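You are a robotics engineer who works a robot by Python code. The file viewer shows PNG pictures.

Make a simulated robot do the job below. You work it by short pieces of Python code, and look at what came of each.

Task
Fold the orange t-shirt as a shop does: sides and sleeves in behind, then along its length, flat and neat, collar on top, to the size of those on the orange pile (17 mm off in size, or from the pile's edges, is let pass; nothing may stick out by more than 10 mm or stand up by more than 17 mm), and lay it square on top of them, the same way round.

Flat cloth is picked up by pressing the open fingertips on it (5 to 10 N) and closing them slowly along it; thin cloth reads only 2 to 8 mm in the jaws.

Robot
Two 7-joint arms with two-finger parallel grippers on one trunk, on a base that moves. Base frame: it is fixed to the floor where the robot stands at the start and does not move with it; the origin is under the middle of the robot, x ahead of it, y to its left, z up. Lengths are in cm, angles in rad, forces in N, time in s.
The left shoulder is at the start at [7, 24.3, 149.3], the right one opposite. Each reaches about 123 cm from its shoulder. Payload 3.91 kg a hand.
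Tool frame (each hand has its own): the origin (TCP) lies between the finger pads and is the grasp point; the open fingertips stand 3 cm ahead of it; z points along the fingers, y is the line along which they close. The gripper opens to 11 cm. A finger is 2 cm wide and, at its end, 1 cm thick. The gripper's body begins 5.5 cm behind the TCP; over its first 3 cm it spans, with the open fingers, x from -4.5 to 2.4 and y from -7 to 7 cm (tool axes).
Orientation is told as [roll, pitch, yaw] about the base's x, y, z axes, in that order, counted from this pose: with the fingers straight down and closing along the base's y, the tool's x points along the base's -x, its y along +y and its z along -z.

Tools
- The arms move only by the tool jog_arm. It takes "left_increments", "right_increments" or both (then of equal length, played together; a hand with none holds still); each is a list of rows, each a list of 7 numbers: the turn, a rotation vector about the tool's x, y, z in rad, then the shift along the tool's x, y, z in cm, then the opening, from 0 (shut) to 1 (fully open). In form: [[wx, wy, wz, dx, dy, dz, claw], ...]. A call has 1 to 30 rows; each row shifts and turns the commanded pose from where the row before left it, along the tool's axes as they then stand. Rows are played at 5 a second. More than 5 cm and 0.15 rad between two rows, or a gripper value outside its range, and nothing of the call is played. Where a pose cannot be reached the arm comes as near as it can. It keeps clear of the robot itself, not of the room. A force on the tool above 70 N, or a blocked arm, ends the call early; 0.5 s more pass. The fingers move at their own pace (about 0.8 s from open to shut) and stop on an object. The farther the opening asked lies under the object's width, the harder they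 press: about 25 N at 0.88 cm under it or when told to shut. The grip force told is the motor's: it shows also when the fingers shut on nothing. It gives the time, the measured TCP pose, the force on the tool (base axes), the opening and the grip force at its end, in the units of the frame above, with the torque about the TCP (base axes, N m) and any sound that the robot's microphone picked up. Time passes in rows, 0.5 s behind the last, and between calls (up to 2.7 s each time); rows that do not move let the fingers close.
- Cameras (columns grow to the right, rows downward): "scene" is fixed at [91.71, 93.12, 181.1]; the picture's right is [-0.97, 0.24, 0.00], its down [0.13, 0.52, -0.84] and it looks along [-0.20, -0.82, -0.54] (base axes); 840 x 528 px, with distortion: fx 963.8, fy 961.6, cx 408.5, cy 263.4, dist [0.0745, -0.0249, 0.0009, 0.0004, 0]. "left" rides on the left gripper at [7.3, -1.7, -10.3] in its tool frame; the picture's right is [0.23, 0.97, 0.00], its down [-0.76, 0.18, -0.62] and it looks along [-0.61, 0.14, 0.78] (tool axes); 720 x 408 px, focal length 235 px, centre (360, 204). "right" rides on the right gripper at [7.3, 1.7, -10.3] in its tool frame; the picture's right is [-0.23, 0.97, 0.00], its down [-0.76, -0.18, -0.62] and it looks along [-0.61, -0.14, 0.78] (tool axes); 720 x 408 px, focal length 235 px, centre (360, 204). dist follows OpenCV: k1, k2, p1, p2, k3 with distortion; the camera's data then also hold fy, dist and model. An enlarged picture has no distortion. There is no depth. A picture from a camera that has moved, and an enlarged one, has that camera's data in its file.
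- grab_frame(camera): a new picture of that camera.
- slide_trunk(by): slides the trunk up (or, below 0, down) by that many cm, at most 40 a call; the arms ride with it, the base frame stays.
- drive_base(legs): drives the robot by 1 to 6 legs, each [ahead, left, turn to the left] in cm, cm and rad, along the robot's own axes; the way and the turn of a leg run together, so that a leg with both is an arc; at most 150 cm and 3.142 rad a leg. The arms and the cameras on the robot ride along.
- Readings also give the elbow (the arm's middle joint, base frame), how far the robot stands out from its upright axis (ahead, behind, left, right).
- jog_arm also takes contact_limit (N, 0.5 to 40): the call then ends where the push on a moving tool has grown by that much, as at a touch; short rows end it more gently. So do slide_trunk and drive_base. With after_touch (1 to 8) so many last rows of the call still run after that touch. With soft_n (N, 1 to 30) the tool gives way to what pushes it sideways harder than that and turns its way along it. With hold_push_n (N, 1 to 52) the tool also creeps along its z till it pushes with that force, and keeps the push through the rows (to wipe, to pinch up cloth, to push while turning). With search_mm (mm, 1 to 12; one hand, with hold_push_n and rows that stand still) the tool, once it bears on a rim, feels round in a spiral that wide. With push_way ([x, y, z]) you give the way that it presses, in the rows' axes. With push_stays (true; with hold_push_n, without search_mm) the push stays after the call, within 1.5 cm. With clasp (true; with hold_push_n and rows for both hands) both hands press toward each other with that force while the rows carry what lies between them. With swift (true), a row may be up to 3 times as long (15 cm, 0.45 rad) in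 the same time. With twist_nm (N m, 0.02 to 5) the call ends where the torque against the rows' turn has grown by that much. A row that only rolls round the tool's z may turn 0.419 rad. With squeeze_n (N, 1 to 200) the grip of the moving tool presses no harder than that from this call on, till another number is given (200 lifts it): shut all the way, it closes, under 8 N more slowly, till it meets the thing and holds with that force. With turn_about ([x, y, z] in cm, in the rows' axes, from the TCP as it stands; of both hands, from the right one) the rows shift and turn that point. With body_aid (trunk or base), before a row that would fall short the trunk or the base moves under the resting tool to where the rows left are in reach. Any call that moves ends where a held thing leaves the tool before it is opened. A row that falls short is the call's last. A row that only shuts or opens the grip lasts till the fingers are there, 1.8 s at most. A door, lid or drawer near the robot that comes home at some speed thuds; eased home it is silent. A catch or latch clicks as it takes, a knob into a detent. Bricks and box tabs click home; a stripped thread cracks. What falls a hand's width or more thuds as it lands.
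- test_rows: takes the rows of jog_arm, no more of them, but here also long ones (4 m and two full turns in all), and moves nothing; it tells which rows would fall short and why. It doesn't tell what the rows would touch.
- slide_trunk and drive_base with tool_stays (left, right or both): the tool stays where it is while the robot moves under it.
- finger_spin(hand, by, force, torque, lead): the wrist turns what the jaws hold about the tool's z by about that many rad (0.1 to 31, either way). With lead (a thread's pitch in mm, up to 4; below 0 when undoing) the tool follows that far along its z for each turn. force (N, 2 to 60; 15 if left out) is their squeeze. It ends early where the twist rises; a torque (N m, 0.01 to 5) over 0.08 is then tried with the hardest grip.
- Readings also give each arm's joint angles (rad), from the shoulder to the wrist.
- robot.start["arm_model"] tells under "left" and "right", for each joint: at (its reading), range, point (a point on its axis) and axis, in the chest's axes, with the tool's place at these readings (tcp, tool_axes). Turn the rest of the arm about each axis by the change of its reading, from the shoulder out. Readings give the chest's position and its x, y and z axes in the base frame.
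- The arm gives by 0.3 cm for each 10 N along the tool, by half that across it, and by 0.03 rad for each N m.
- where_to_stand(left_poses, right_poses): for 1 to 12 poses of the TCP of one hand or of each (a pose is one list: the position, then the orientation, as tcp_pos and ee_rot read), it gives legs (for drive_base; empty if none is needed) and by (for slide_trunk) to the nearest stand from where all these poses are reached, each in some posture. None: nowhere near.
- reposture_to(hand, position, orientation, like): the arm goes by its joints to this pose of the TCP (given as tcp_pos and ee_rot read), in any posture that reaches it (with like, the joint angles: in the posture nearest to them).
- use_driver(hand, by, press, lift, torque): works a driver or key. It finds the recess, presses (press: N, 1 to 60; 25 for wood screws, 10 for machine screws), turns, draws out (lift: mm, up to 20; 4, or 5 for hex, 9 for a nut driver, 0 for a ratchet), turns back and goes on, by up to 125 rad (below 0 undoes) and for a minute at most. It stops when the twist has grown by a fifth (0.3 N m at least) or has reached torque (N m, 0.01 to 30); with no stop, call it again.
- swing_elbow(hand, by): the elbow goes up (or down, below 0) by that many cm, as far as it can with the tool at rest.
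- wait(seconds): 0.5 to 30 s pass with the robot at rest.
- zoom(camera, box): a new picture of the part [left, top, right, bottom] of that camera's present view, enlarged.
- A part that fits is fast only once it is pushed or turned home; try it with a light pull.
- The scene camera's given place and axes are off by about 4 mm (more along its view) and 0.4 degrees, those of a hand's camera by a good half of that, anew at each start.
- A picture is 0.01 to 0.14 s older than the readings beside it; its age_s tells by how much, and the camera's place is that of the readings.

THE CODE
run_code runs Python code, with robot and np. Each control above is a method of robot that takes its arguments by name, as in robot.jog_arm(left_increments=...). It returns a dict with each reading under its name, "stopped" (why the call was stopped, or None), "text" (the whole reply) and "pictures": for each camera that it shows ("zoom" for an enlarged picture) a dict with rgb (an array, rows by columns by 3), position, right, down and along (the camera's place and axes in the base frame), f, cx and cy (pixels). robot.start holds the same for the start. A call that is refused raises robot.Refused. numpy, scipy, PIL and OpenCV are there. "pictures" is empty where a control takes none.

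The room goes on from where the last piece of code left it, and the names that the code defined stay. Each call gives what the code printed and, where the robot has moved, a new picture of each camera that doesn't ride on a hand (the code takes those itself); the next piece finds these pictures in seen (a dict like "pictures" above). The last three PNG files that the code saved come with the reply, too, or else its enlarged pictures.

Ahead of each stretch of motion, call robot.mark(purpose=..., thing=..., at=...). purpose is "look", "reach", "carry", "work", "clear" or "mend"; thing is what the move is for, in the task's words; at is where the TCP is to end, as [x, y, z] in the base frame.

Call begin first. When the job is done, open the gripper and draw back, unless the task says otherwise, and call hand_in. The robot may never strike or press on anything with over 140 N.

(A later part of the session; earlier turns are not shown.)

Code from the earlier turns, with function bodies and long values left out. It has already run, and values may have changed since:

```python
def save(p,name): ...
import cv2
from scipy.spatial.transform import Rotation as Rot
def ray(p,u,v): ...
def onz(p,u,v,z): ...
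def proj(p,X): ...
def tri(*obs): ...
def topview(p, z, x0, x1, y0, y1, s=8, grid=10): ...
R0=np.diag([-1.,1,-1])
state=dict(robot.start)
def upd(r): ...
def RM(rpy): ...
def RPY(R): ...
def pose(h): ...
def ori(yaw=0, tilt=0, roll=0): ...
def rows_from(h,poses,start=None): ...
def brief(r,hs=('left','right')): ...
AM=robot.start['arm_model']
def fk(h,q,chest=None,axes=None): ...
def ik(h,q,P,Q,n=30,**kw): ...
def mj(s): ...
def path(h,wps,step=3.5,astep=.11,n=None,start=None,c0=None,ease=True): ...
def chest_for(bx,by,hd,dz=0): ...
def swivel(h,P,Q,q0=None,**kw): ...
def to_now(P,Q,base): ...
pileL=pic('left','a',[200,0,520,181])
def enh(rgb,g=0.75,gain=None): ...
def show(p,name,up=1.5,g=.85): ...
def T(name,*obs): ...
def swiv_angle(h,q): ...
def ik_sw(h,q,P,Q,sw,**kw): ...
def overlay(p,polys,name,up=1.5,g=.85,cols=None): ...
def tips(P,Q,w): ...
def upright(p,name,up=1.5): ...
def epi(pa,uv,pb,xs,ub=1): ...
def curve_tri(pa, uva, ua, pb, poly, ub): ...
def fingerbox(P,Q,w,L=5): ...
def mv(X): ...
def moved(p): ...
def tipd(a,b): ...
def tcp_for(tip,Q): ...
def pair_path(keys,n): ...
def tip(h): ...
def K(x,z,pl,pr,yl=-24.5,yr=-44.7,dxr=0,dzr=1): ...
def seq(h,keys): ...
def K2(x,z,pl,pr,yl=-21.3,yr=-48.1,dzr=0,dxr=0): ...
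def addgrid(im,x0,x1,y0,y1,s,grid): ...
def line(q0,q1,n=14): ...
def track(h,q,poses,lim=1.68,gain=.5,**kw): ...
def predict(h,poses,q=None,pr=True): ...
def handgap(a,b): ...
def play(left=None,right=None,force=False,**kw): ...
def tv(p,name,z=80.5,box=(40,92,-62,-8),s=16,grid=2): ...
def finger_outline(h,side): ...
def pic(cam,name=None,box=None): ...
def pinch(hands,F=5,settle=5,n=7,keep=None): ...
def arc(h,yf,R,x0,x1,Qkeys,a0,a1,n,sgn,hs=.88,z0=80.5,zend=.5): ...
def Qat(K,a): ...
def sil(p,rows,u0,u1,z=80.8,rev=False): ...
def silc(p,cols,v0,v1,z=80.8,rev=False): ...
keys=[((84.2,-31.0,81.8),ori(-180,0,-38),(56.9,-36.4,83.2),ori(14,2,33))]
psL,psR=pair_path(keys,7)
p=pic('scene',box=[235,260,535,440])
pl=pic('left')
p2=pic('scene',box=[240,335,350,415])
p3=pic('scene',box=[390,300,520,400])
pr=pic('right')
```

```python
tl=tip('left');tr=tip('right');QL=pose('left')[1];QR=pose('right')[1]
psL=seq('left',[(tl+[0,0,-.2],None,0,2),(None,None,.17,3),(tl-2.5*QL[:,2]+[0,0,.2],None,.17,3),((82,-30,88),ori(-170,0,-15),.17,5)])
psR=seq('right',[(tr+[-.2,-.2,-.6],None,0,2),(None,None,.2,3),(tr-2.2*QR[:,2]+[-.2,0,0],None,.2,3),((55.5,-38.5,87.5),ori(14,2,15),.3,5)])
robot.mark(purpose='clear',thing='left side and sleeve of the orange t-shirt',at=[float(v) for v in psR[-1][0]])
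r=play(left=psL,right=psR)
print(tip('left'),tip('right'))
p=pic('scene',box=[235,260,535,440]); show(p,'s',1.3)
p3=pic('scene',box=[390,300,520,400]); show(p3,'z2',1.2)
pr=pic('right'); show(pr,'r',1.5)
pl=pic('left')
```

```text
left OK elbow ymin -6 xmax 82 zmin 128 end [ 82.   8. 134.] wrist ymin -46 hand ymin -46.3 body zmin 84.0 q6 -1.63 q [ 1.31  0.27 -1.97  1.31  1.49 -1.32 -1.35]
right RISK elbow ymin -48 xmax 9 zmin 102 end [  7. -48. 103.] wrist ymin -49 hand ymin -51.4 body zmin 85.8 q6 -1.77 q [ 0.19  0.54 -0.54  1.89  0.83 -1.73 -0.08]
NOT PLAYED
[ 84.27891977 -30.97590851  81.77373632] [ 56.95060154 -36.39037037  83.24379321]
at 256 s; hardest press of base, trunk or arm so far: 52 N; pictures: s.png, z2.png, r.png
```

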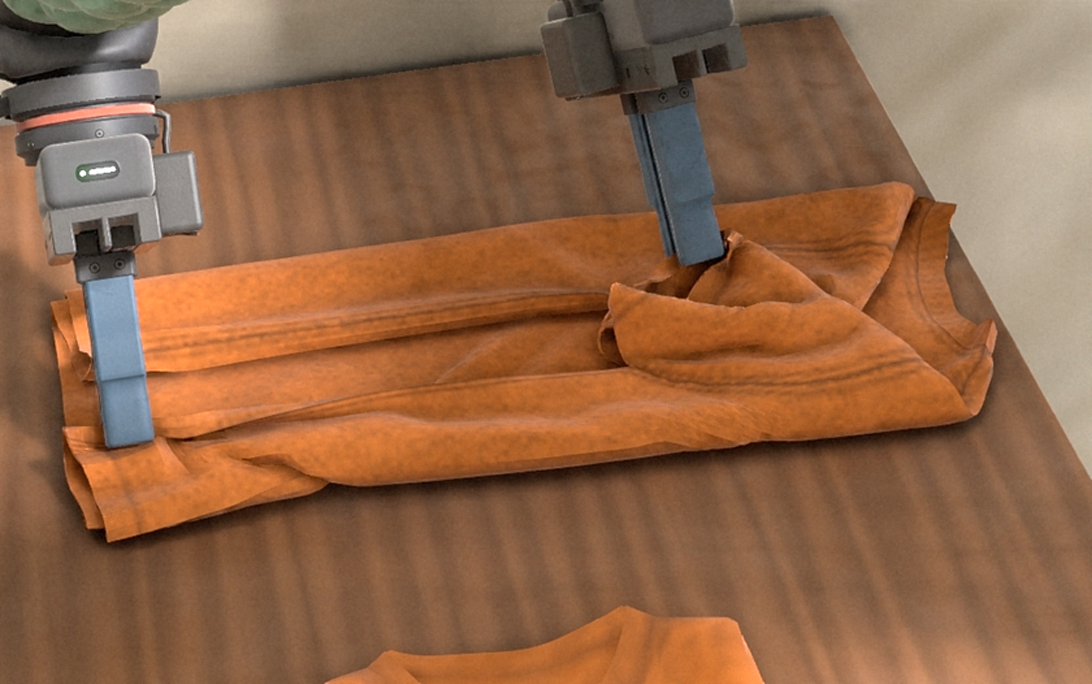

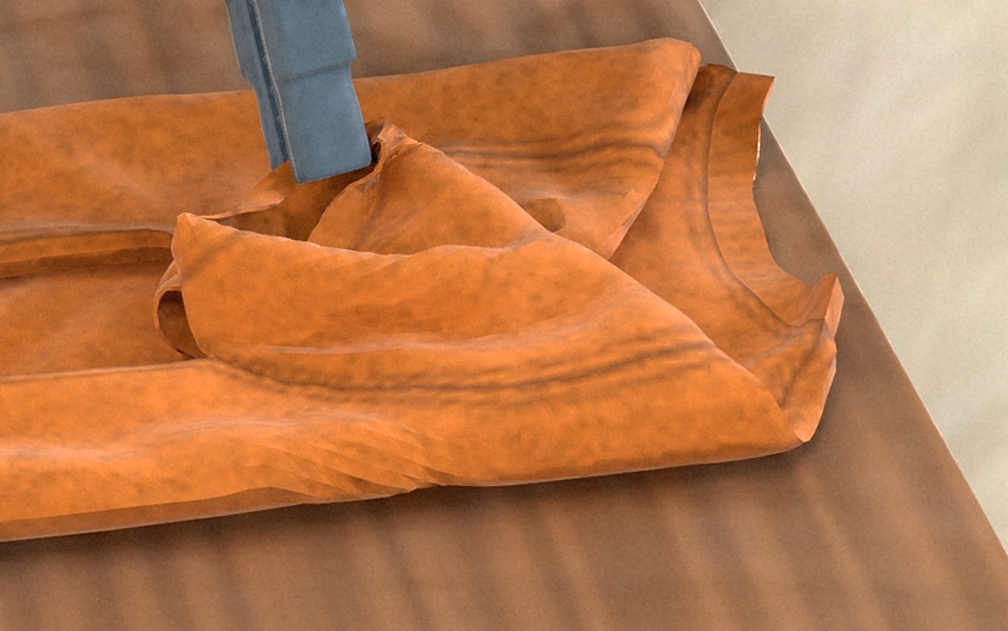

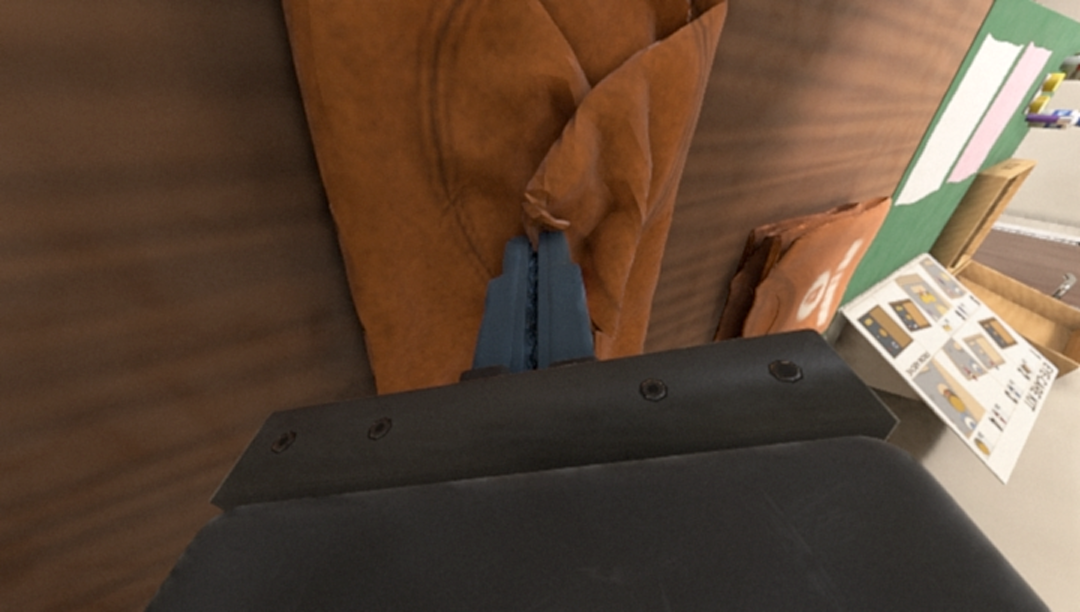

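```python
print({k:(v if not isinstance(v,dict) else '...') for k,v in state.items() if k not in('text','pictures')})
print([ (j['range']) for j in robot.start['arm_model']['right']['joints']] if 'joints' in robot.start['arm_model']['right'] else robot.start['arm_model']['right'].keys())
show(pileL,'pile',1.6)
```

```text
{'stopped': None, 't': 249.6, 'left_tcp_pos': [84.29, -32.82, 84.14], 'left_ee_rot': [-0.662, -0.005, -3.142], 'left_contact_force': [-0.5, 0.6, -0.4], 'left_wrist_torque': [-0.03, -0.03, -0.06], 'left_grip_width': 0.26, 'left_finger_force': 24.9, 'left_joint angles': [1.213, 0.005, -2.08, 0.852, 1.532, -1.606, -1.682], 'left_elbow': [74.4, -3.8, 128.6], 'right_tcp_pos': [57.26, -38.01, 85.75], 'right_ee_rot': [0.581, -0.035, 0.242], 'right_contact_force': [-0.6, 0.7, 0.2], 'right_wrist_torque': [-0.06, -0.05, -0.12], 'right_grip_width': 0.24, 'right_finger_force': 24.5, 'right_joint angles': [0.19, 0.459, -0.482, 1.703, 1.066, -1.745, -0.194], 'right_elbow': [8.5, -45.1, 101.5], 'trunk travel left (down, up)': [-93.7, 0.3], 'robot x, y, heading': [13.9, 5.18, -0.508], 'stands out': [92.0, 27.0, 32.0, 56.0], 'chest position': [15.17, 4.22, 149.2], 'chest axes': [[0.8744, -0.4851, -0.0093], [0.4852, 0.8744, 0.0024], [0.0069, -0.0066, 1.0]], 'arm_model': '...', "right joints allow a turn about the tool's z of": [3.316, -2.793], 'the right forearm leant on something, up to 35 N': '', 'stops so far': 2, 'stopped in row 3 (right hand)': 'the arm was blocked (forearm on something outside); the commanded pose is now the measured one', 'the right forearm leant on something, up to 8 N': '', "left joints allow a turn about the tool's z of": [1.222, -4.712], 'stopped in row 7 (right hand)': "the force on the tool changed by as much as was asked; the commanded pose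 now lies on the row's line, as far along as the tool got", 'left_mean force': [-0.99, 1.19, 4.83], 'right_mean force': [-0.74, 1.2, 4.85], 'the right forearm leant on something, up to 60 N': '', 'hardest press of base, trunk or arm so far': '52 N', 'stopped in row 14 (right hand)': 'the arm was blocked; the commanded pose is now the measured one', 'the right forearm leant on something, up to 11 N': ''}
dict_keys(['at', 'range', 'point', 'axis', 'slides', 'tcp', 'tool_axes'])
at 256 s; hardest press of base, trunk or arm so far: 52 N; pictures: pile.png
```

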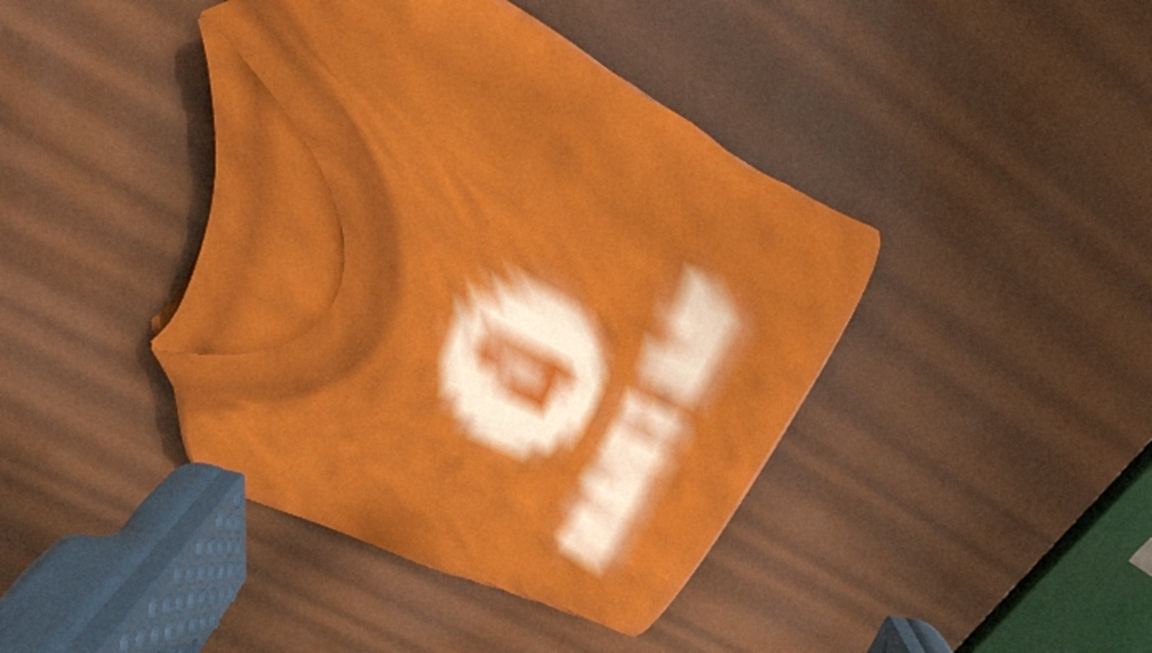

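```python
print(np.array(AM['right']['range']).round(2).tolist());print(np.array(AM['left']['range']).round(2).tolist())
from scipy.optimize import least_squares
def iksw(h,P,Q,sw,q0,**kw):
    rg=np.array(AM[h]['range'])
    def f(q):
        p,Tm,_,_=fk(h,q,**kw)
        return np.r_[p-P,30*Rot.from_matrix(Q@Tm.T).as_rotvec(),.3*(swiv_angle(h,q)-sw)]
    s=least_squares(f,np.clip(q0,rg[:,0]+.02,rg[:,1]-.02),bounds=(rg[:,0],rg[:,1]))
    return s.x,np.linalg.norm(s.fun)
qR=np.array(state['right_joint angles']);qL=np.array(state['left_joint angles'])
print('swivel now',swiv_angle('right',qR),swiv_angle('left',qL))
for name,t,Q in [('hem',(85,-41.5,80.5),ori(90,0,0)),('hem lean',(80,-41.5,85),ori(90,0,-30)),('edge',(43,-41.5,81),ori(90,0,-40)),('lift',(55,-41,106),ori(80,0,0)),('final',(63.5,-11,84.5),ori(0,0,40))]:
    print(name)
    for sw in (-30,-15,0,15,30,45):
        q,e=iksw('right',tcp_for(t,Q),Q,sw,qR); pts=fk('right',q)[2]
        print('  ',sw,round(e,2),q.round(2),'E',pts[3].round(),'W',pts[5].round())
```

```text
[[-1.15, 2.97], [-0.4, 2.57], [-2.57, 2.57], [0.03, 2.51], [-2.86, 2.86], [-2.01, 2.01], [-3.0, 3.0]]
[[-1.15, 2.97], [-0.4, 2.57], [-2.57, 2.57], [0.03, 2.51], [-2.86, 2.86], [-2.01, 2.01], [-3.0, 3.0]]
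swivel now -37.82804880509472 109.04245950874369
hem
   -30 0.0 [ 0.6   0.13 -0.65  1.12  0.44 -1.56 -1.57] E [ 35. -40. 106.] W [ 85. -41. 103.]
   -15 0.0 [ 0.53  0.02 -0.42  1.12  0.22 -1.61 -1.71] E [ 36. -34. 104.] W [ 85. -41. 103.]
   0 0.0 [ 0.49 -0.11 -0.19  1.12 -0.   -1.62 -1.85] E [ 37. -28. 104.] W [ 85. -41. 103.]
   15 0.0 [ 0.48 -0.24  0.03  1.12 -0.23 -1.61 -2.  ] E [ 39. -22. 104.] W [ 85. -41. 103.]
   30 0.0 [ 0.5  -0.38  0.26  1.12 -0.45 -1.56 -2.13] E [ 42. -16. 106.] W [ 85. -41. 103.]
   45 3.38 [ 0.54 -0.4   0.35  1.08 -0.5  -1.53 -2.18] E [ 44. -16. 108.] W [ 85. -43. 102.]
hem lean
   -30 0.0 [ 0.32  0.3  -0.55  1.58  0.41 -1.18 -1.54] E [ 19. -41. 101.] W [ 69. -41. 104.]
   -15 0.0 [ 0.25  0.14 -0.34  1.58  0.3  -1.25 -1.73] E [ 20. -33.  98.] W [ 69. -41. 104.]
   0 0.0 [ 0.2  -0.03 -0.15  1.58  0.18 -1.29 -1.93] E [ 22. -24.  97.] W [ 69. -41. 104.]
   15 0.0 [ 0.19 -0.21  0.04  1.58  0.05 -1.32 -2.13] E [ 26. -16.  98.] W [ 69. -41. 104.]
   30 0.0 [ 0.22 -0.39  0.24  1.58 -0.07 -1.31 -2.33] E [ 31.  -9. 101.] W [ 69. -41. 104.]
   45 4.17 [ 0.23 -0.4   0.27  1.57 -0.07 -1.31 -2.36] E [ 32.  -9. 101.] W [ 69. -42. 104.]
edge
   -30 0.0 [-0.49  0.29  0.    2.07  0.55 -0.92 -2.04] E [-17. -23. 102.] W [ 29. -41.  98.]
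   -15 0.0 [-0.48  0.07  0.14  2.07  0.56 -1.04 -2.28] E [-12. -13. 100.] W [ 29. -41.  98.]
   0 0.0 [-0.43 -0.14  0.29  2.07  0.54 -1.17 -2.5 ] E [-5. -5. 99.] W [ 29. -41.  98.]
   15 0.0 [-0.35 -0.34  0.46  2.07  0.5  -1.28 -2.72] E [  4.   2. 100.] W [ 29. -41.  98.]
   30 2.94 [-0.31 -0.4   0.5   2.07  0.45 -1.31 -2.77] E [  8.   3. 100.] W [ 30. -41.  98.]
   45 7.26 [-0.3  -0.4   0.48  2.06  0.42 -1.3  -2.75] E [  8.   3. 100.] W [ 31. -41.  98.]
lift
   -30 3.62 [ 0.27  0.54 -0.45  2.18  0.71 -2.01 -1.14] E [ 10. -50. 105.] W [ 54. -42. 127.]
   -15 6.47 [ 0.16  0.39 -0.3   2.19  0.52 -2.01 -1.33] E [  9. -42. 100.] W [ 52. -41. 125.]
   0 8.1 [ 0.03 -0.01 -0.07  2.2  -0.01 -2.01 -1.84] E [ 14. -21.  95.] W [ 52. -39. 123.]
   15 6.41 [ 0.09 -0.4   0.14  2.19 -0.51 -2.01 -2.32] E [ 26.  -5. 100.] W [ 54. -39. 125.]
   30 5.58 [ 0.1  -0.4   0.15  2.18 -0.5  -2.01 -2.32] E [ 26.  -6. 100.] W [ 54. -39. 125.]
   45 7.84 [ 0.1  -0.4   0.16  2.18 -0.5  -2.01 -2.32] E [ 26.  -6. 100.] W [ 54. -39. 125.]
final
   -30 0.0 [ 0.24  0.3  -0.79  1.74  1.05 -1.47  0.31] E [ 15. -39.  99.] W [ 64. -25. 101.]
   -15 0.0 [ 0.12  0.15 -0.58  1.74  0.89 -1.64  0.19] E [ 14. -29.  96.] W [ 64. -25. 101.]
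   0 0.0 [ 0.03 -0.02 -0.4   1.74  0.71 -1.79  0.04] E [ 14. -20.  95.] W [ 64. -25. 101.]
   15 0.0 [-0.03 -0.2  -0.23  1.74  0.5  -1.91 -0.13] E [ 16. -10.  96.] W [ 64. -25. 101.]
   30 0.0 [-0.06 -0.39 -0.06  1.74  0.26 -1.98 -0.34] E [19. -2. 99.] W [ 64. -25. 101.]
   45 4.19 [-0.07 -0.4  -0.05  1.74  0.25 -1.98 -0.36] E [19. -1. 99.] W [ 63. -25. 101.]
at 256 s; hardest press of base, trunk or arm so far: 52 N; pictures: none, as the robot has not moved
```

```python
for name,t,Q in [('hem',(85,-28.5,80.5),ori(-90,0,0)),('hem lean',(80,-28.5,85),ori(-90,0,30)),('edge',(43,-28.5,81),ori(-90,0,40)),('lift',(60,-28,106),ori(-100,0,0)),('final',(77.5,-11,84.5),ori(-180,0,-40))]:
    print(name)
    for sw in (30,50,70,90,110):
        q,e=iksw('left',tcp_for(t,Q),Q,sw,qL); pts=fk('left',q)[2]
        print('  ',sw,round(e,2),q.round(2),'E',pts[3].round(),'W',pts[5].round())
def rpy(Q): return [float(x) for x in Rot.from_matrix(Q@R0.T).as_euler('xyz')]
print(rpy(pose('right')[1]),rpy(pose('left')[1]))
LP=[list(map(float,tcp_for(t,Q)))+rpy(Q) for t,Q in [((85,-28.5,80.5),ori(-90,0,0)),((43,-28.5,81),ori(-90,0,40)),((77.5,-11,84.5),ori(-180,0,-40)),((77.5,5,107),ori(-180,0,-10))]]
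RP=[list(map(float,tcp_for(t,Q)))+rpy(Q) for t,Q in [((85,-41.5,80.5),ori(90,0,0)),((43,-41.5,81),ori(90,0,-40)),((63.5,-11,84.5),ori(0,0,40)),((63.5,5,107),ori(0,0,10))]]
print(robot.where_to_stand(left_poses=LP,right_poses=RP)['text'])
```

```text
hem
   30 0.0 [ 0.51  0.17 -0.68  1.31  0.44 -1.61 -0.48] E [ 61.  15. 104.] W [ 85. -29. 102.]
   50 0.0 [ 0.66  0.31 -1.    1.31  0.71 -1.5  -0.29] E [ 68.  18. 109.] W [ 85. -29. 102.]
   70 0.0 [ 0.86  0.39 -1.36  1.31  0.95 -1.33 -0.14] E [ 75.  19. 116.] W [ 85. -29. 102.]
   90 0.0 [ 1.08  0.39 -1.72  1.31  1.19 -1.14 -0.03] E [ 80.  16. 125.] W [ 85. -29. 102.]
   110 0.0 [ 1.29  0.33 -2.08  1.31  1.43 -0.93  0.03] E [ 83.  11. 133.] W [ 85. -29. 102.]
hem lean
   30 0.0 [ 0.38  0.21 -0.83  1.61 -0.09 -1.57 -0.27] E [ 56.  20. 101.] W [ 69. -29. 104.]
   50 0.0 [ 0.59  0.34 -1.14  1.61  0.15 -1.57 -0.01] E [ 66.  21. 107.] W [ 69. -29. 104.]
   70 0.0 [ 0.84  0.4  -1.49  1.61  0.37 -1.5   0.24] E [ 75.  20. 115.] W [ 69. -29. 104.]
   90 0.0 [ 1.1   0.38 -1.84  1.61  0.58 -1.38  0.47] E [ 80.  16. 125.] W [ 69. -29. 104.]
   110 0.0 [ 1.33  0.28 -2.17  1.61  0.75 -1.22  0.68] E [ 83.   9. 135.] W [ 69. -29. 104.]
edge
   30 0.0 [ 0.35  0.13 -1.51  1.74 -0.3  -1.91  0.33] E [50. 17. 98.] W [ 29. -29.  98.]
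   50 0.0 [ 0.61  0.11 -1.78  1.74  0.02 -1.95  0.62] E [ 60.  10. 104.] W [ 29. -29.  98.]
   70 0.0 [ 0.85  0.02 -2.04  1.74  0.33 -1.9   0.91] E [ 66.   2. 112.] W [ 29. -29.  98.]
   90 0.0 [ 1.06 -0.12 -2.26  1.74  0.62 -1.77  1.17] E [ 68.  -7. 121.] W [ 29. -29.  98.]
   110 0.0 [ 1.25 -0.3  -2.46  1.74  0.85 -1.59  1.37] E [ 65. -16. 130.] W [ 29. -29.  98.]
lift
   30 3.05 [ 0.56  0.26 -0.94  2.03  0.69 -2.01 -0.04] E [ 64.  18. 105.] W [ 60. -27. 127.]
   50 0.0 [ 0.75  0.34 -1.13  2.02  0.88 -1.94  0.13] E [ 71.  18. 112.] W [ 60. -28. 128.]
   70 0.0 [ 1.04  0.42 -1.44  2.02  1.09 -1.69  0.3 ] E [ 80.  18. 124.] W [ 60. -28. 128.]
   90 0.0 [ 1.35  0.41 -1.77  2.02  1.26 -1.41  0.42] E [ 85.  15. 137.] W [ 60. -28. 128.]
   110 0.0 [ 1.64  0.31 -2.07  2.02  1.4  -1.11  0.5 ] E [ 85.   9. 151.] W [ 60. -28. 128.]
final
   30 8.35 [ 0.41  0.32 -0.81  1.49  0.24 -2.01 -2.  ] E [ 59.  24. 102.] W [ 78. -22.  99.]
   50 5.06 [ 0.68  0.45 -1.22  1.5   0.72 -2.01 -1.68] E [ 70.  25. 111.] W [ 78. -24. 101.]
   70 0.84 [ 0.83  0.46 -1.43  1.49  0.92 -2.01 -1.56] E [ 75.  23. 116.] W [ 78. -25. 101.]
   90 0.0 [ 1.06  0.45 -1.77  1.49  1.18 -1.83 -1.45] E [ 80.  20. 124.] W [ 77. -25. 101.]
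   110 0.0 [ 1.29  0.37 -2.13  1.49  1.44 -1.6  -1.38] E [ 83.  13. 133.] W [ 77. -25. 101.]
[0.5810000000000001, -0.03499999999999992, 0.24200000000000002] [-0.6619999999999999, -0.004999999999999893, 3.1411853071795863]
legs: [[15.0, 0.0, 0.0]]
by: 0.0
at 258 s; hardest press of base, trunk or arm so far: 52 N; pictures: scene
```

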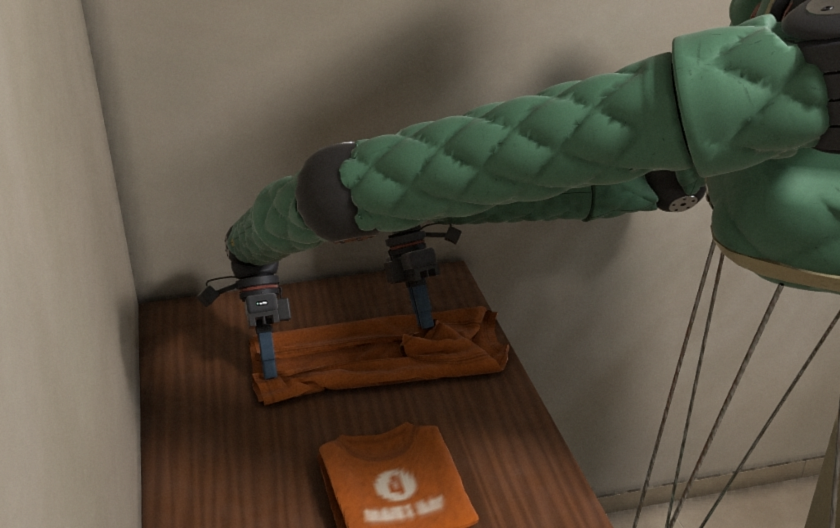

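```python
for i in range(4):
    print(i,'L',robot.where_to_stand(left_poses=[LP[i]])['text'].replace('\n',' '),'| R',robot.where_to_stand(right_poses=[RP[i]])['text'].replace('\n',' '))
def wts(h,t,Q): return robot.where_to_stand(**{h+'_poses':[list(map(float,tcp_for(t,Q)))+rpy(Q)]})['text'].replace('\n',' ')
for t,Q in [((55,-41,106),ori(80,0,0)),((60,-35,106),ori(60,0,0)),((63.5,5,107),ori(0,0,0)),((63.5,5,107),ori(0,15,10)),((63.5,0,100),ori(0,0,20)),((63.5,7,106),ori(0,0,0))]:
    print(t,wts('right',t,Q))
```

```text
0 L legs: [] by: -10.0 | R legs: [[15.0, 0.0, 0.0]] by: 0.0
1 L legs: [] by: 0.0 | R legs: [] by: 0.0
2 L legs: [] by: 0.0 | R legs: [] by: 0.0
3 L legs: [] by: 0.0 | R legs: [[0.0, 7.5, 0.0]] by: 0.0
(55, -41, 106) legs: [] by: 0.0
(60, -35, 106) legs: [] by: 0.0
(63.5, 5, 107) legs: [[0.0, 0.0, -0.262]] by: 0.0
(63.5, 5, 107) legs: [[7.5, 0.0, 0.0]] by: 0.0
(63.5, 0, 100) legs: [] by: 0.0
(63.5, 7, 106) legs: [[0.0, 0.0, -0.262]] by: 0.0
at 258 s; hardest press of base, trunk or arm so far: 52 N; pictures: scene
```

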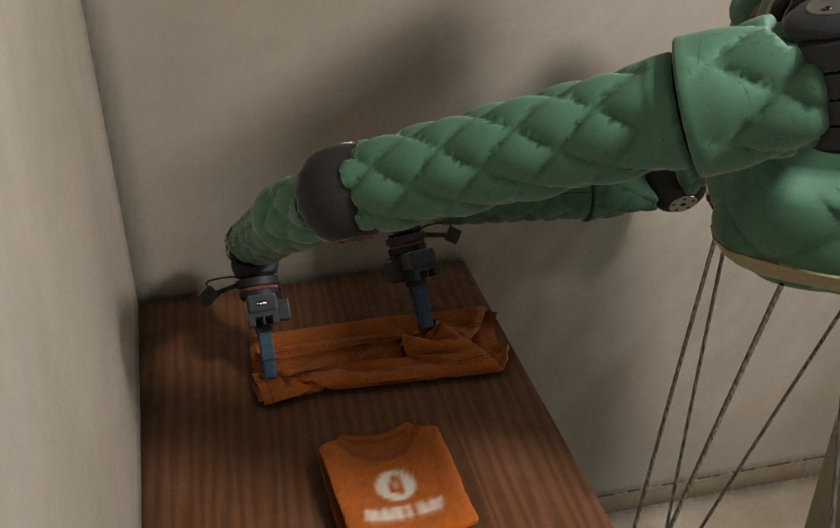

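```python
robot.mark(purpose='clear',thing='left side and sleeve of the orange t-shirt (elbow in from the wall first)',at=[float(v) for v in psR[-1][0]])
r=upd(robot.swing_elbow(hand='right',by=-5)); brief(r,['right']); print(swiv_angle('right',state['right_joint angles']))
tl=tip('left');tr=tip('right');QL=pose('left')[1];QR=pose('right')[1]
psL=seq('left',[(tl+[0,0,-.2],None,0,2),(None,None,.17,3),(tl-2.5*QL[:,2]+[0,0,.2],None,.17,3),((82,-30,88),ori(-170,0,-15),.17,5)])
psR=seq('right',[(tr+[-.2,-.2,-.6],None,0,2),(None,None,.2,3),(tr-2.2*QR[:,2]+[-.2,0,0],None,.2,3),((55.5,-38.5,87.5),ori(14,2,15),.3,5)])
r=play(left=psL,right=psR)
print(tip('left'),tip('right'))
p=pic('scene',box=[235,260,535,440]); show(p,'s',1.3)
p3=pic('scene',box=[390,300,520,400]); show(p3,'z2',1.2)
pr=pic('right'); show(pr,'r',1.5)
pl=pic('left')
```

```text
t 259.1 stopped: None
  right p [57.26, -37.92, 85.77] rot [0.578, -0.033, 0.248] F [-0.6, 0.4, -0.1] w 0.24 gf 25.0 elb [10.8, -33.4, 96.9] q [0.099, 0.222, -0.209, 1.703, 0.796, -1.969, -0.367]
  base [13.9, 5.17, -0.508] chest [15.21, 4.37, 149.14] out [92.0, 27.0, 32.0, 43.0]
-17.847698440824136
left OK elbow ymin -6 xmax 82 zmin 128 end [ 82.   8. 134.] wrist ymin -46 hand ymin -46.3 body zmin 84.0 q6 -1.63 q [ 1.31  0.27 -1.97  1.31  1.49 -1.32 -1.35]
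right OK elbow ymin -47 xmax 9 zmin 101 end [  7. -47. 103.] wrist ymin -49 hand ymin -51.4 body zmin 85.9 q6 -1.79 q [ 0.18  0.52 -0.52  1.89  0.82 -1.75 -0.1 ]
t 262.9 stopped: None
  left p [82.02, -30.85, 90.9] rot [-0.262, 0.002, -2.964] F [-0.5, 0.2, -0.1] w 1.85 gf 0.1 elb [82.2, 8.4, 134.8] q [1.321, 0.278, -1.976, 1.34, 1.482, -1.312, -1.328]
  right p [55.55, -39.36, 90.38] rot [0.265, -0.037, 0.244] F [-0.6, 0.1, 0.4] w 3.36 gf 0.1 elb [5.9, -45.0, 101.6] q [0.141, 0.483, -0.461, 1.909, 0.777, -1.791, -0.127]
  base [13.9, 5.18, -0.508] chest [15.19, 4.37, 149.21] out [86.0, 27.0, 45.0, 57.0]
[ 81.88843201 -30.08415915  88.00238414] [ 55.46410755 -38.57167186  87.48670409]
at 263 s; hardest press of base, trunk or arm so far: 52 N; pictures: scene, s.png, z2.png, r.png
```

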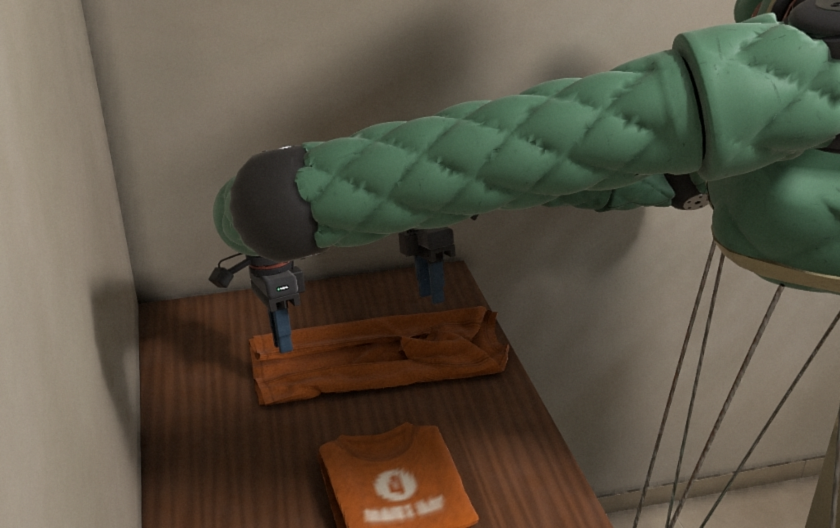

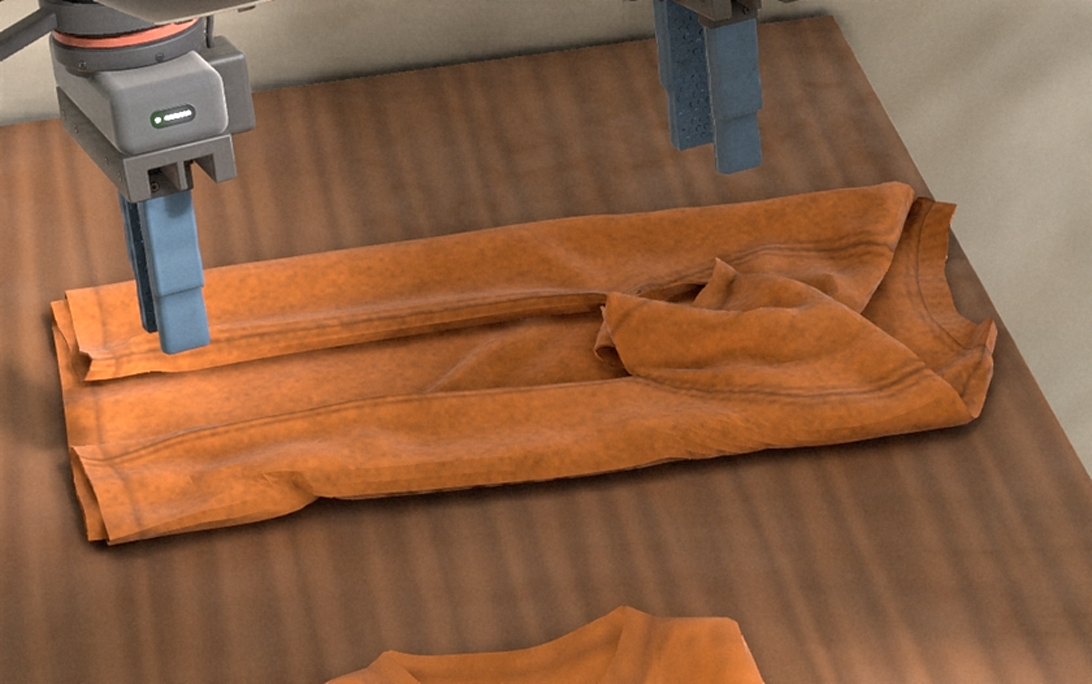

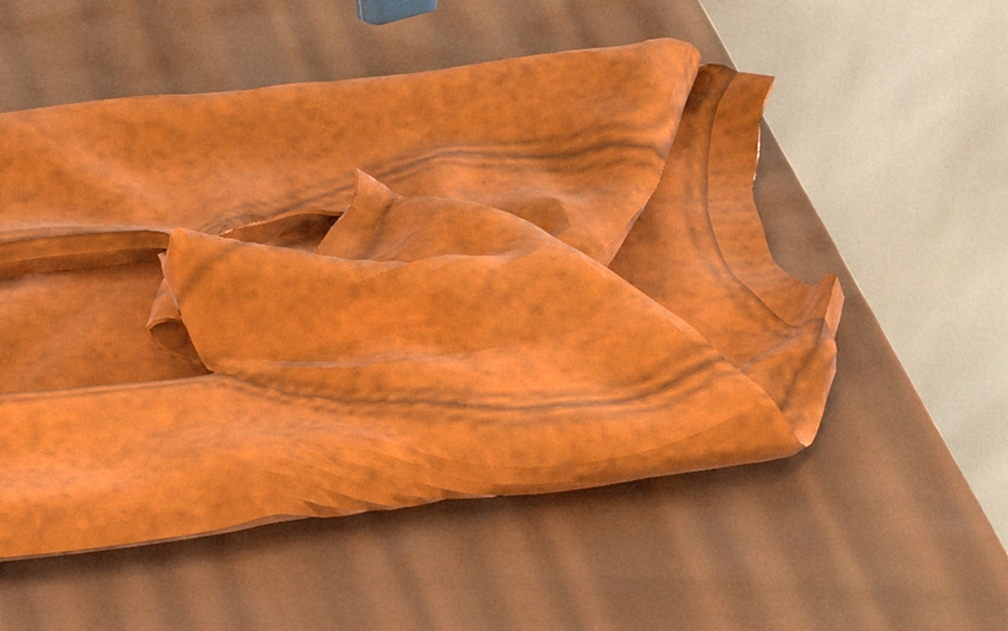

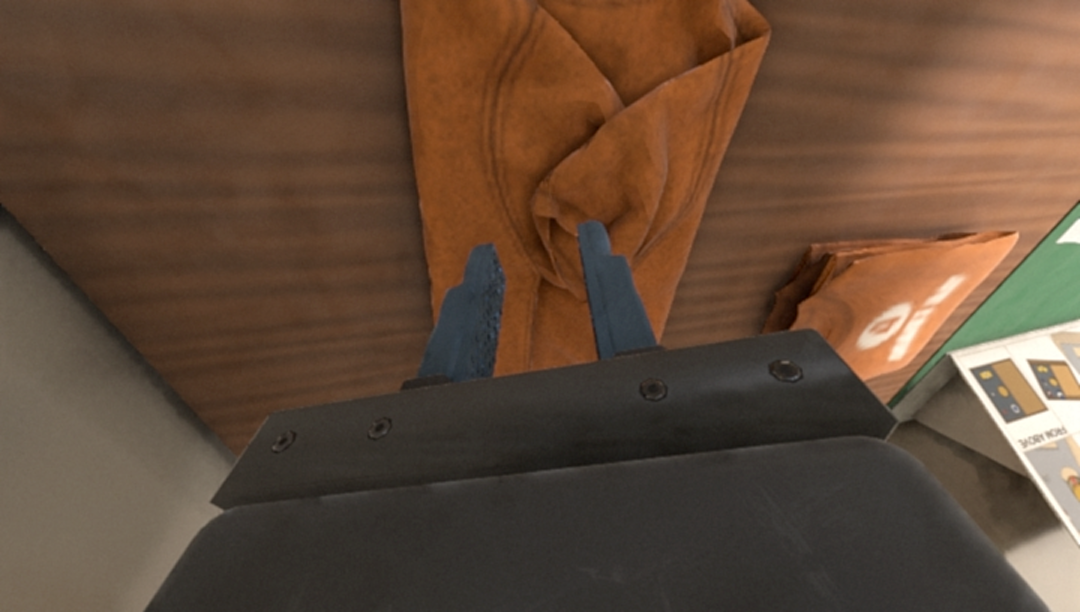

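```python
tv(p,'t',z=80.6)
zr=pic('right',box=[320,60,480,220]); show(zr,'zr',1.3)
zl=pic('left'); show(zl,'l',1.5)
print(zr['rgb'].shape,p3['rgb'].shape)
```

```text
(408, 720, 3) (526, 840, 3)
at 263 s; hardest press of base, trunk or arm so far: 52 N; pictures: t.png, zr.png, l.png
```

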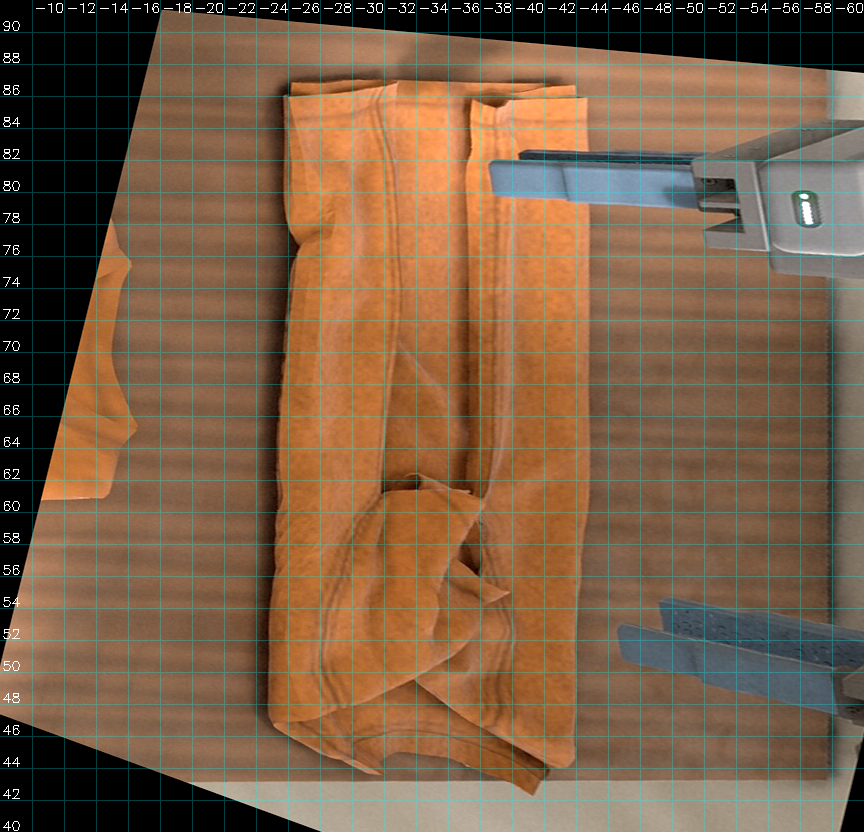

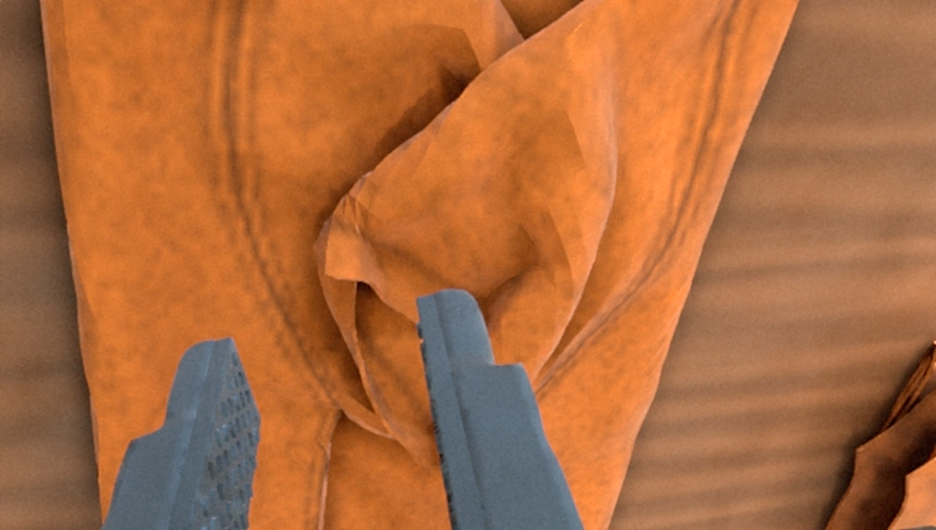

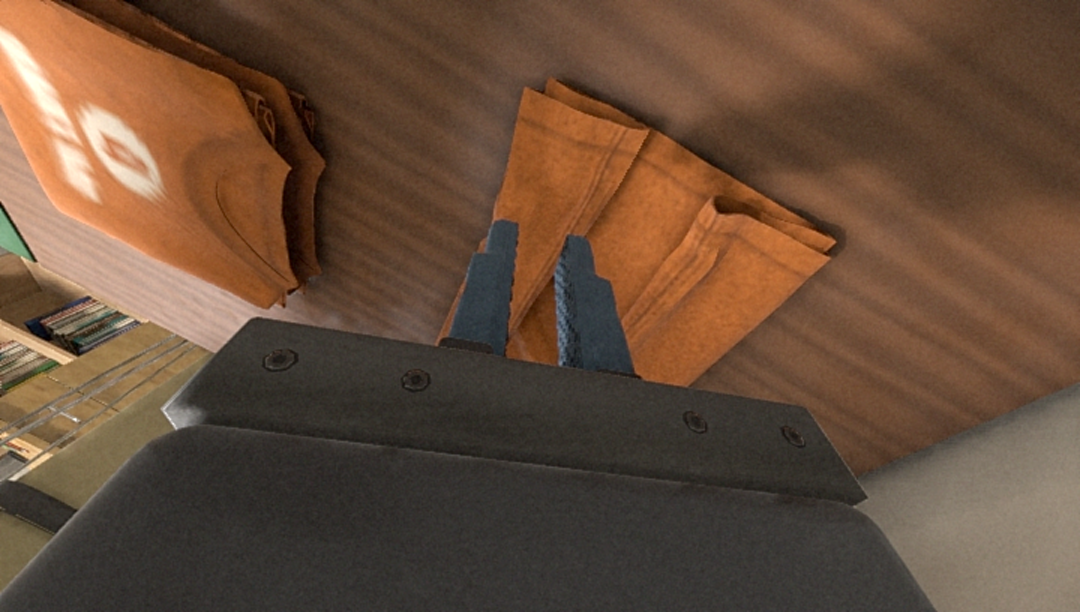

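```python
a=lambda u,v:(p3,u/1.2,v/1.2); b=lambda u,v:(zr,u/1.3,v/1.3); c_=lambda u,v:(pr,u/1.5,v/1.5)
T('corner',a(358,169),b(326,275)); T('corner2',a(358,169),b(315,245))
T('shoulder',a(805,445),c_(770,33))
# heights along the ridge and top edge: intersect scene rays with the curves seen from the right hand camera
def cross(pt,curve,cam):
    best=None
    cur=np.array(curve,float);cur=np.vstack([np.linspace(cur[i],cur[i+1],30) for i in range(len(cur)-1)])
    for u,v in cur:
        X,e=tri(pt,cam(u,v));e=np.max(np.abs(e))
        if best is None or e<best[0]:best=(e,X)
    return best[1].round(1),round(best[0],2)
ridge=[(600,10),(617,100),(612,200),(585,280),(545,370)]
for uv in [(548,245),(480,256),(400,262),(320,256)]: print('ridge',cross(a(*uv),ridge,b))
edge=[(315,245),(360,180),(430,125),(480,72),(530,38),(600,0)]
for uv in [(400,197),(470,203),(540,228),(600,262)]: print('edge',cross(a(*uv),edge,b))
seam=[(735,20),(715,120),(690,210),(640,275),(580,335),(540,385)]
for uv in [(640,395),(520,405),(400,405),(300,395)]: print('seam',cross(a(*uv),seam,b))
l_=lambda u,v:(zl,u/1.5,v/1.5); s_=lambda u,v:(p,u/1.3,v/1.3)
T('hemB outer',s_(108,543),l_(525,87));T('hemB inner',s_(88,539),l_(551,78));T('hemB flap',s_(73,446),l_(650,128))
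T('hemA outer',s_(66,291),l_(830,255));T('hemA inner',s_(52,302),l_(836,243));T('hemA flap',s_(90,357),l_(717,212));T('hemA flap2',s_(85,380),l_(717,196))
```

```text
corner [ 55.8 -37.4  82.5] [0.19 0.19]
corner2 [ 55.5 -37.7  82.1] [0.09 0.09]
shoulder [ 47.4 -24.4  81.2] [0.44 0.44]
ridge (array([ 52.1, -31.1,  83.8]), np.float64(0.01))
ridge (array([ 54.1, -30.8,  84. ]), np.float64(0.01))
ridge (array([ 56.2, -31.1,  84. ]), np.float64(0.02))
ridge (array([ 58.2, -31.7,  84.1]), np.float64(0.0))
edge (array([ 54.6, -36.8,  81.7]), np.float64(0.0))
edge (array([ 53. , -35.4,  82.2]), np.float64(0.0))
edge (array([ 51.5, -33.7,  82.3]), np.float64(0.0))
edge (array([ 50.4, -31.7,  82.5]), np.float64(0.01))
seam (array([ 50.8, -26.9,  81.7]), np.float64(0.0))
seam (array([ 54.1, -26.9,  82. ]), np.float64(0.01))
seam (array([ 57.1, -27.8,  81.9]), np.float64(0.01))
seam (array([ 59.4, -29.3,  81.5]), np.float64(0.01))
hemB outer [ 86.  -25.4  81. ] [0.04 0.04]
hemB inner [ 86.8 -26.4  80.5] [0. 0.]
hemB flap [ 87.  -32.   81.3] [0.15 0.15]
hemA outer [ 86.  -43.4  81.4] [0.09 0.09]
hemA inner [ 86.6 -43.4  80.9] [0. 0.]
hemA flap [ 85.4 -36.9  82.3] [0.02 0.02]
hemA flap2 [ 85.8 -36.8  81.1] [0.06 0.06]
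at 263 s; hardest press of base, trunk or arm so far: 52 N; pictures: none, as the robot has not moved
```

```python
Q=ori(-38,0,0); n_=Q[:,1].copy(); print(n_)
c0=np.array([54.8,-36.9,0])+0.95*n_
ps=seq('right',[((c0[0],c0[1],84.5),Q,.3,9),((c0[0],c0[1],83.0),Q,.3,2)])
robot.mark(purpose='reach',thing='cuff corner of the left sleeve',at=[float(v) for v in tcp_for((c0[0],c0[1],81),Q)])
r=play(right=ps)
pr=pic('right',box=[280,90,440,230]); p3=pic('scene',box=[390,300,520,400])
tp=tips(tcp_for((c0[0],c0[1],81.5),Q),Q,3.3)
overlay(pr,tp,'o1'); overlay(p3,tp,'o2')
```

```text
[0.61566148 0.78801075 0.        ]
right OK elbow ymin -44 xmax 6 zmin 98 end [  6. -36.  98.] wrist ymin -44 hand ymin -48.6 body zmin 91.5 q6 -1.82 q [ 0.04  0.33 -0.44  1.91  0.32 -1.79  0.68]
t 265.6 stopped: None
  right p [55.39, -36.06, 85.92] rot [-0.004, -0.003, -0.667] F [0.0, 0.2, 0.1] w 3.36 gf 0.0 elb [5.3, -34.1, 97.2] q [0.017, 0.297, -0.419, 1.925, 0.276, -1.801, 0.658]
  base [13.9, 5.18, -0.508] chest [15.19, 4.49, 149.21] out [86.0, 27.0, 45.0, 47.0]
at 266 s; hardest press of base, trunk or arm so far: 52 N; pictures: scene, o1.png, o2.png
```

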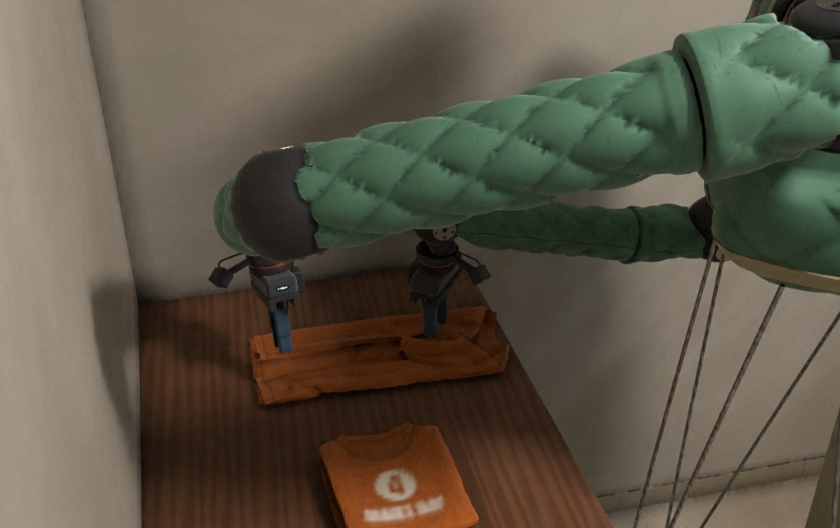

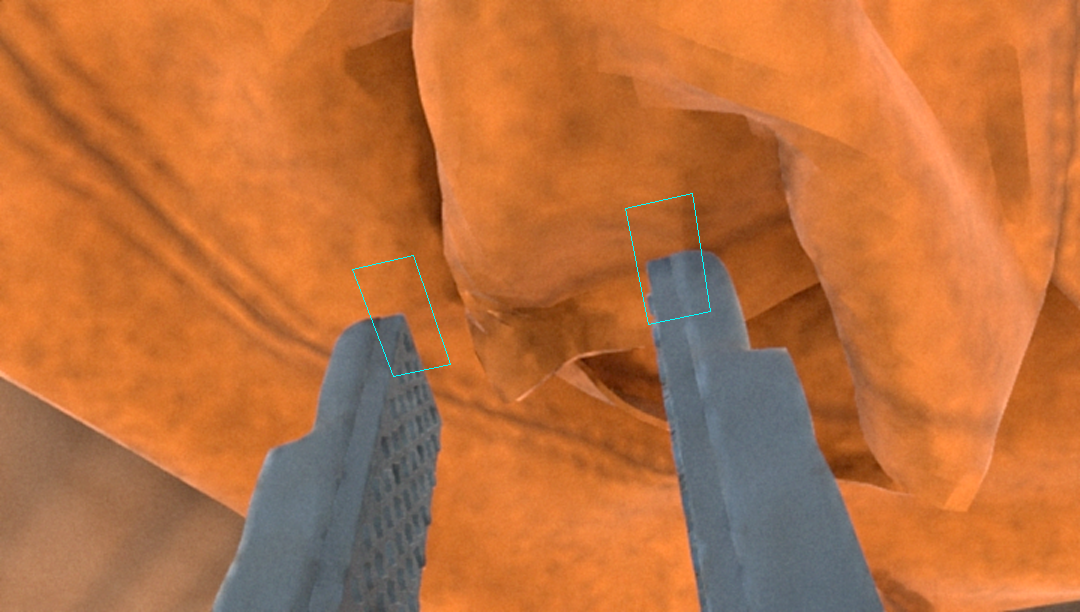

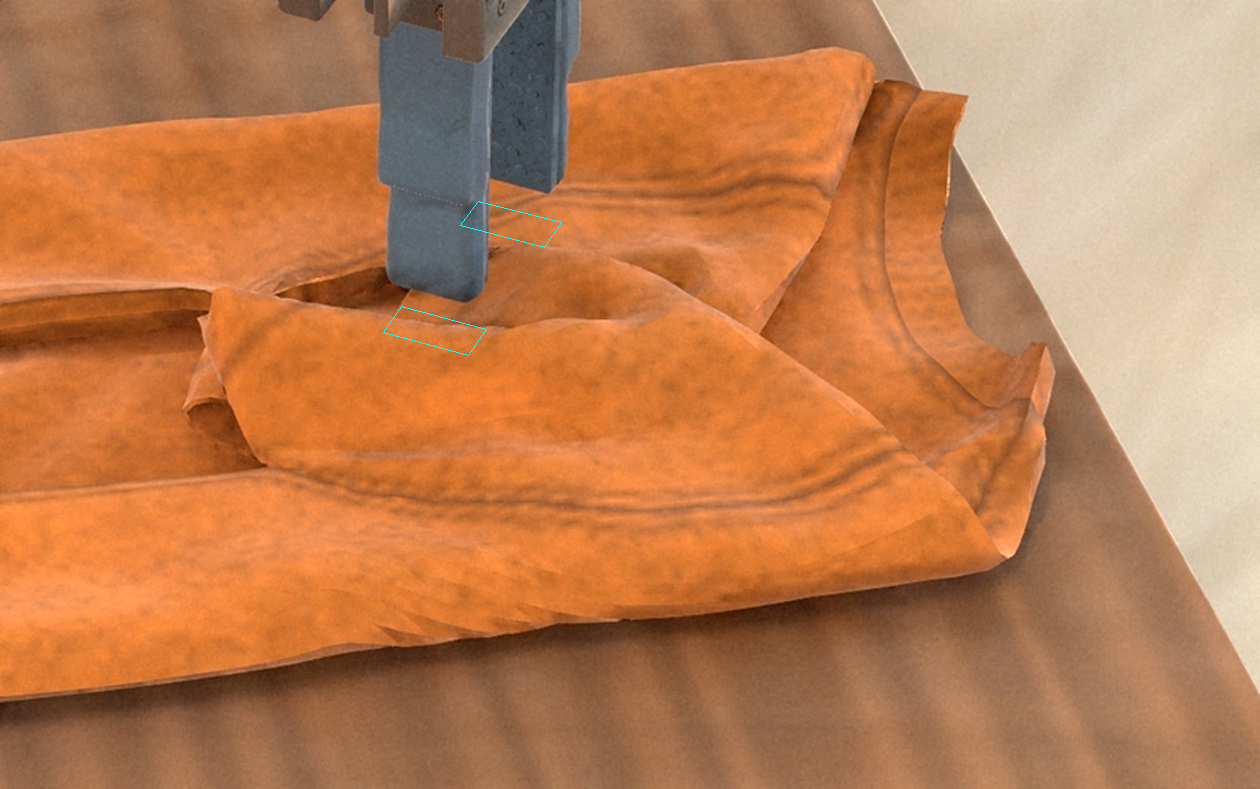

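```python
t0=np.array([c0[0],c0[1],81.0]); t1=t0-1.35*n_
ps=seq('right',[(t0,Q,.3,4),(t1,Q,0,7),(None,None,0,3)])
robot.mark(purpose='work',thing='draw the left sleeve flat',at=[53.6,-40.3,85])
r=play(right=ps)
print(tip('right'))
if r['right_grip_width']>0.1:
    ps=seq('right',[(t1+[-.3,-.4,1.3],Q,0,3),((53.3,-39.0,82.6),ori(-50,0,0),0,5)])
    r=play(right=ps)
pr=pic('right',box=[260,50,500,230]); p3=pic('scene',box=[390,300,520,400]);show(pr,'r',1.4);show(p3,'z',1.2)
```

```text
right OK elbow ymin -35 xmax 6 zmin 97 end [  5. -35.  97.] wrist ymin -37 hand ymin -45.5 body zmin 89.5 q6 -1.79 q [ 0.01  0.31 -0.4   1.88  0.3  -1.75  0.63]
t 268.4 stopped: None
  right p [54.59, -37.26, 84.01] rot [-0.002, 0.002, -0.66] F [-0.1, 0.8, 0.1] w 0.38 gf 2.7 elb [4.3, -34.5, 97.4] q [0.005, 0.312, -0.407, 1.897, 0.29, -1.761, 0.634]
  base [13.9, 5.18, -0.508] chest [15.17, 4.5, 149.21] out [86.0, 27.0, 45.0, 48.0]
[ 54.58158136 -37.26106126  81.010012  ]
right OK elbow ymin -35 xmax 5 zmin 97 end [  4. -33.  97.] wrist ymin -39 hand ymin -46.9 body zmin 89.9 q6 -1.79 q [-0.02  0.28 -0.32  1.91  0.27 -1.79  0.77]
t 270.3 stopped: None
  right p [53.24, -38.99, 85.64] rot [0.002, -0.003, -0.873] F [-0.2, 0.7, -0.2] w 0.38 gf 2.9 elb [3.4, -32.6, 97.0] q [-0.03, 0.283, -0.323, 1.937, 0.262, -1.796, 0.771]
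  base [13.9, 5.18, -0.508] chest [15.16, 4.51, 149.21] out [86.0, 27.0, 45.0, 47.0]
at 270 s; hardest press of base, trunk or arm so far: 52 N; pictures: scene, r.png, z.png
```

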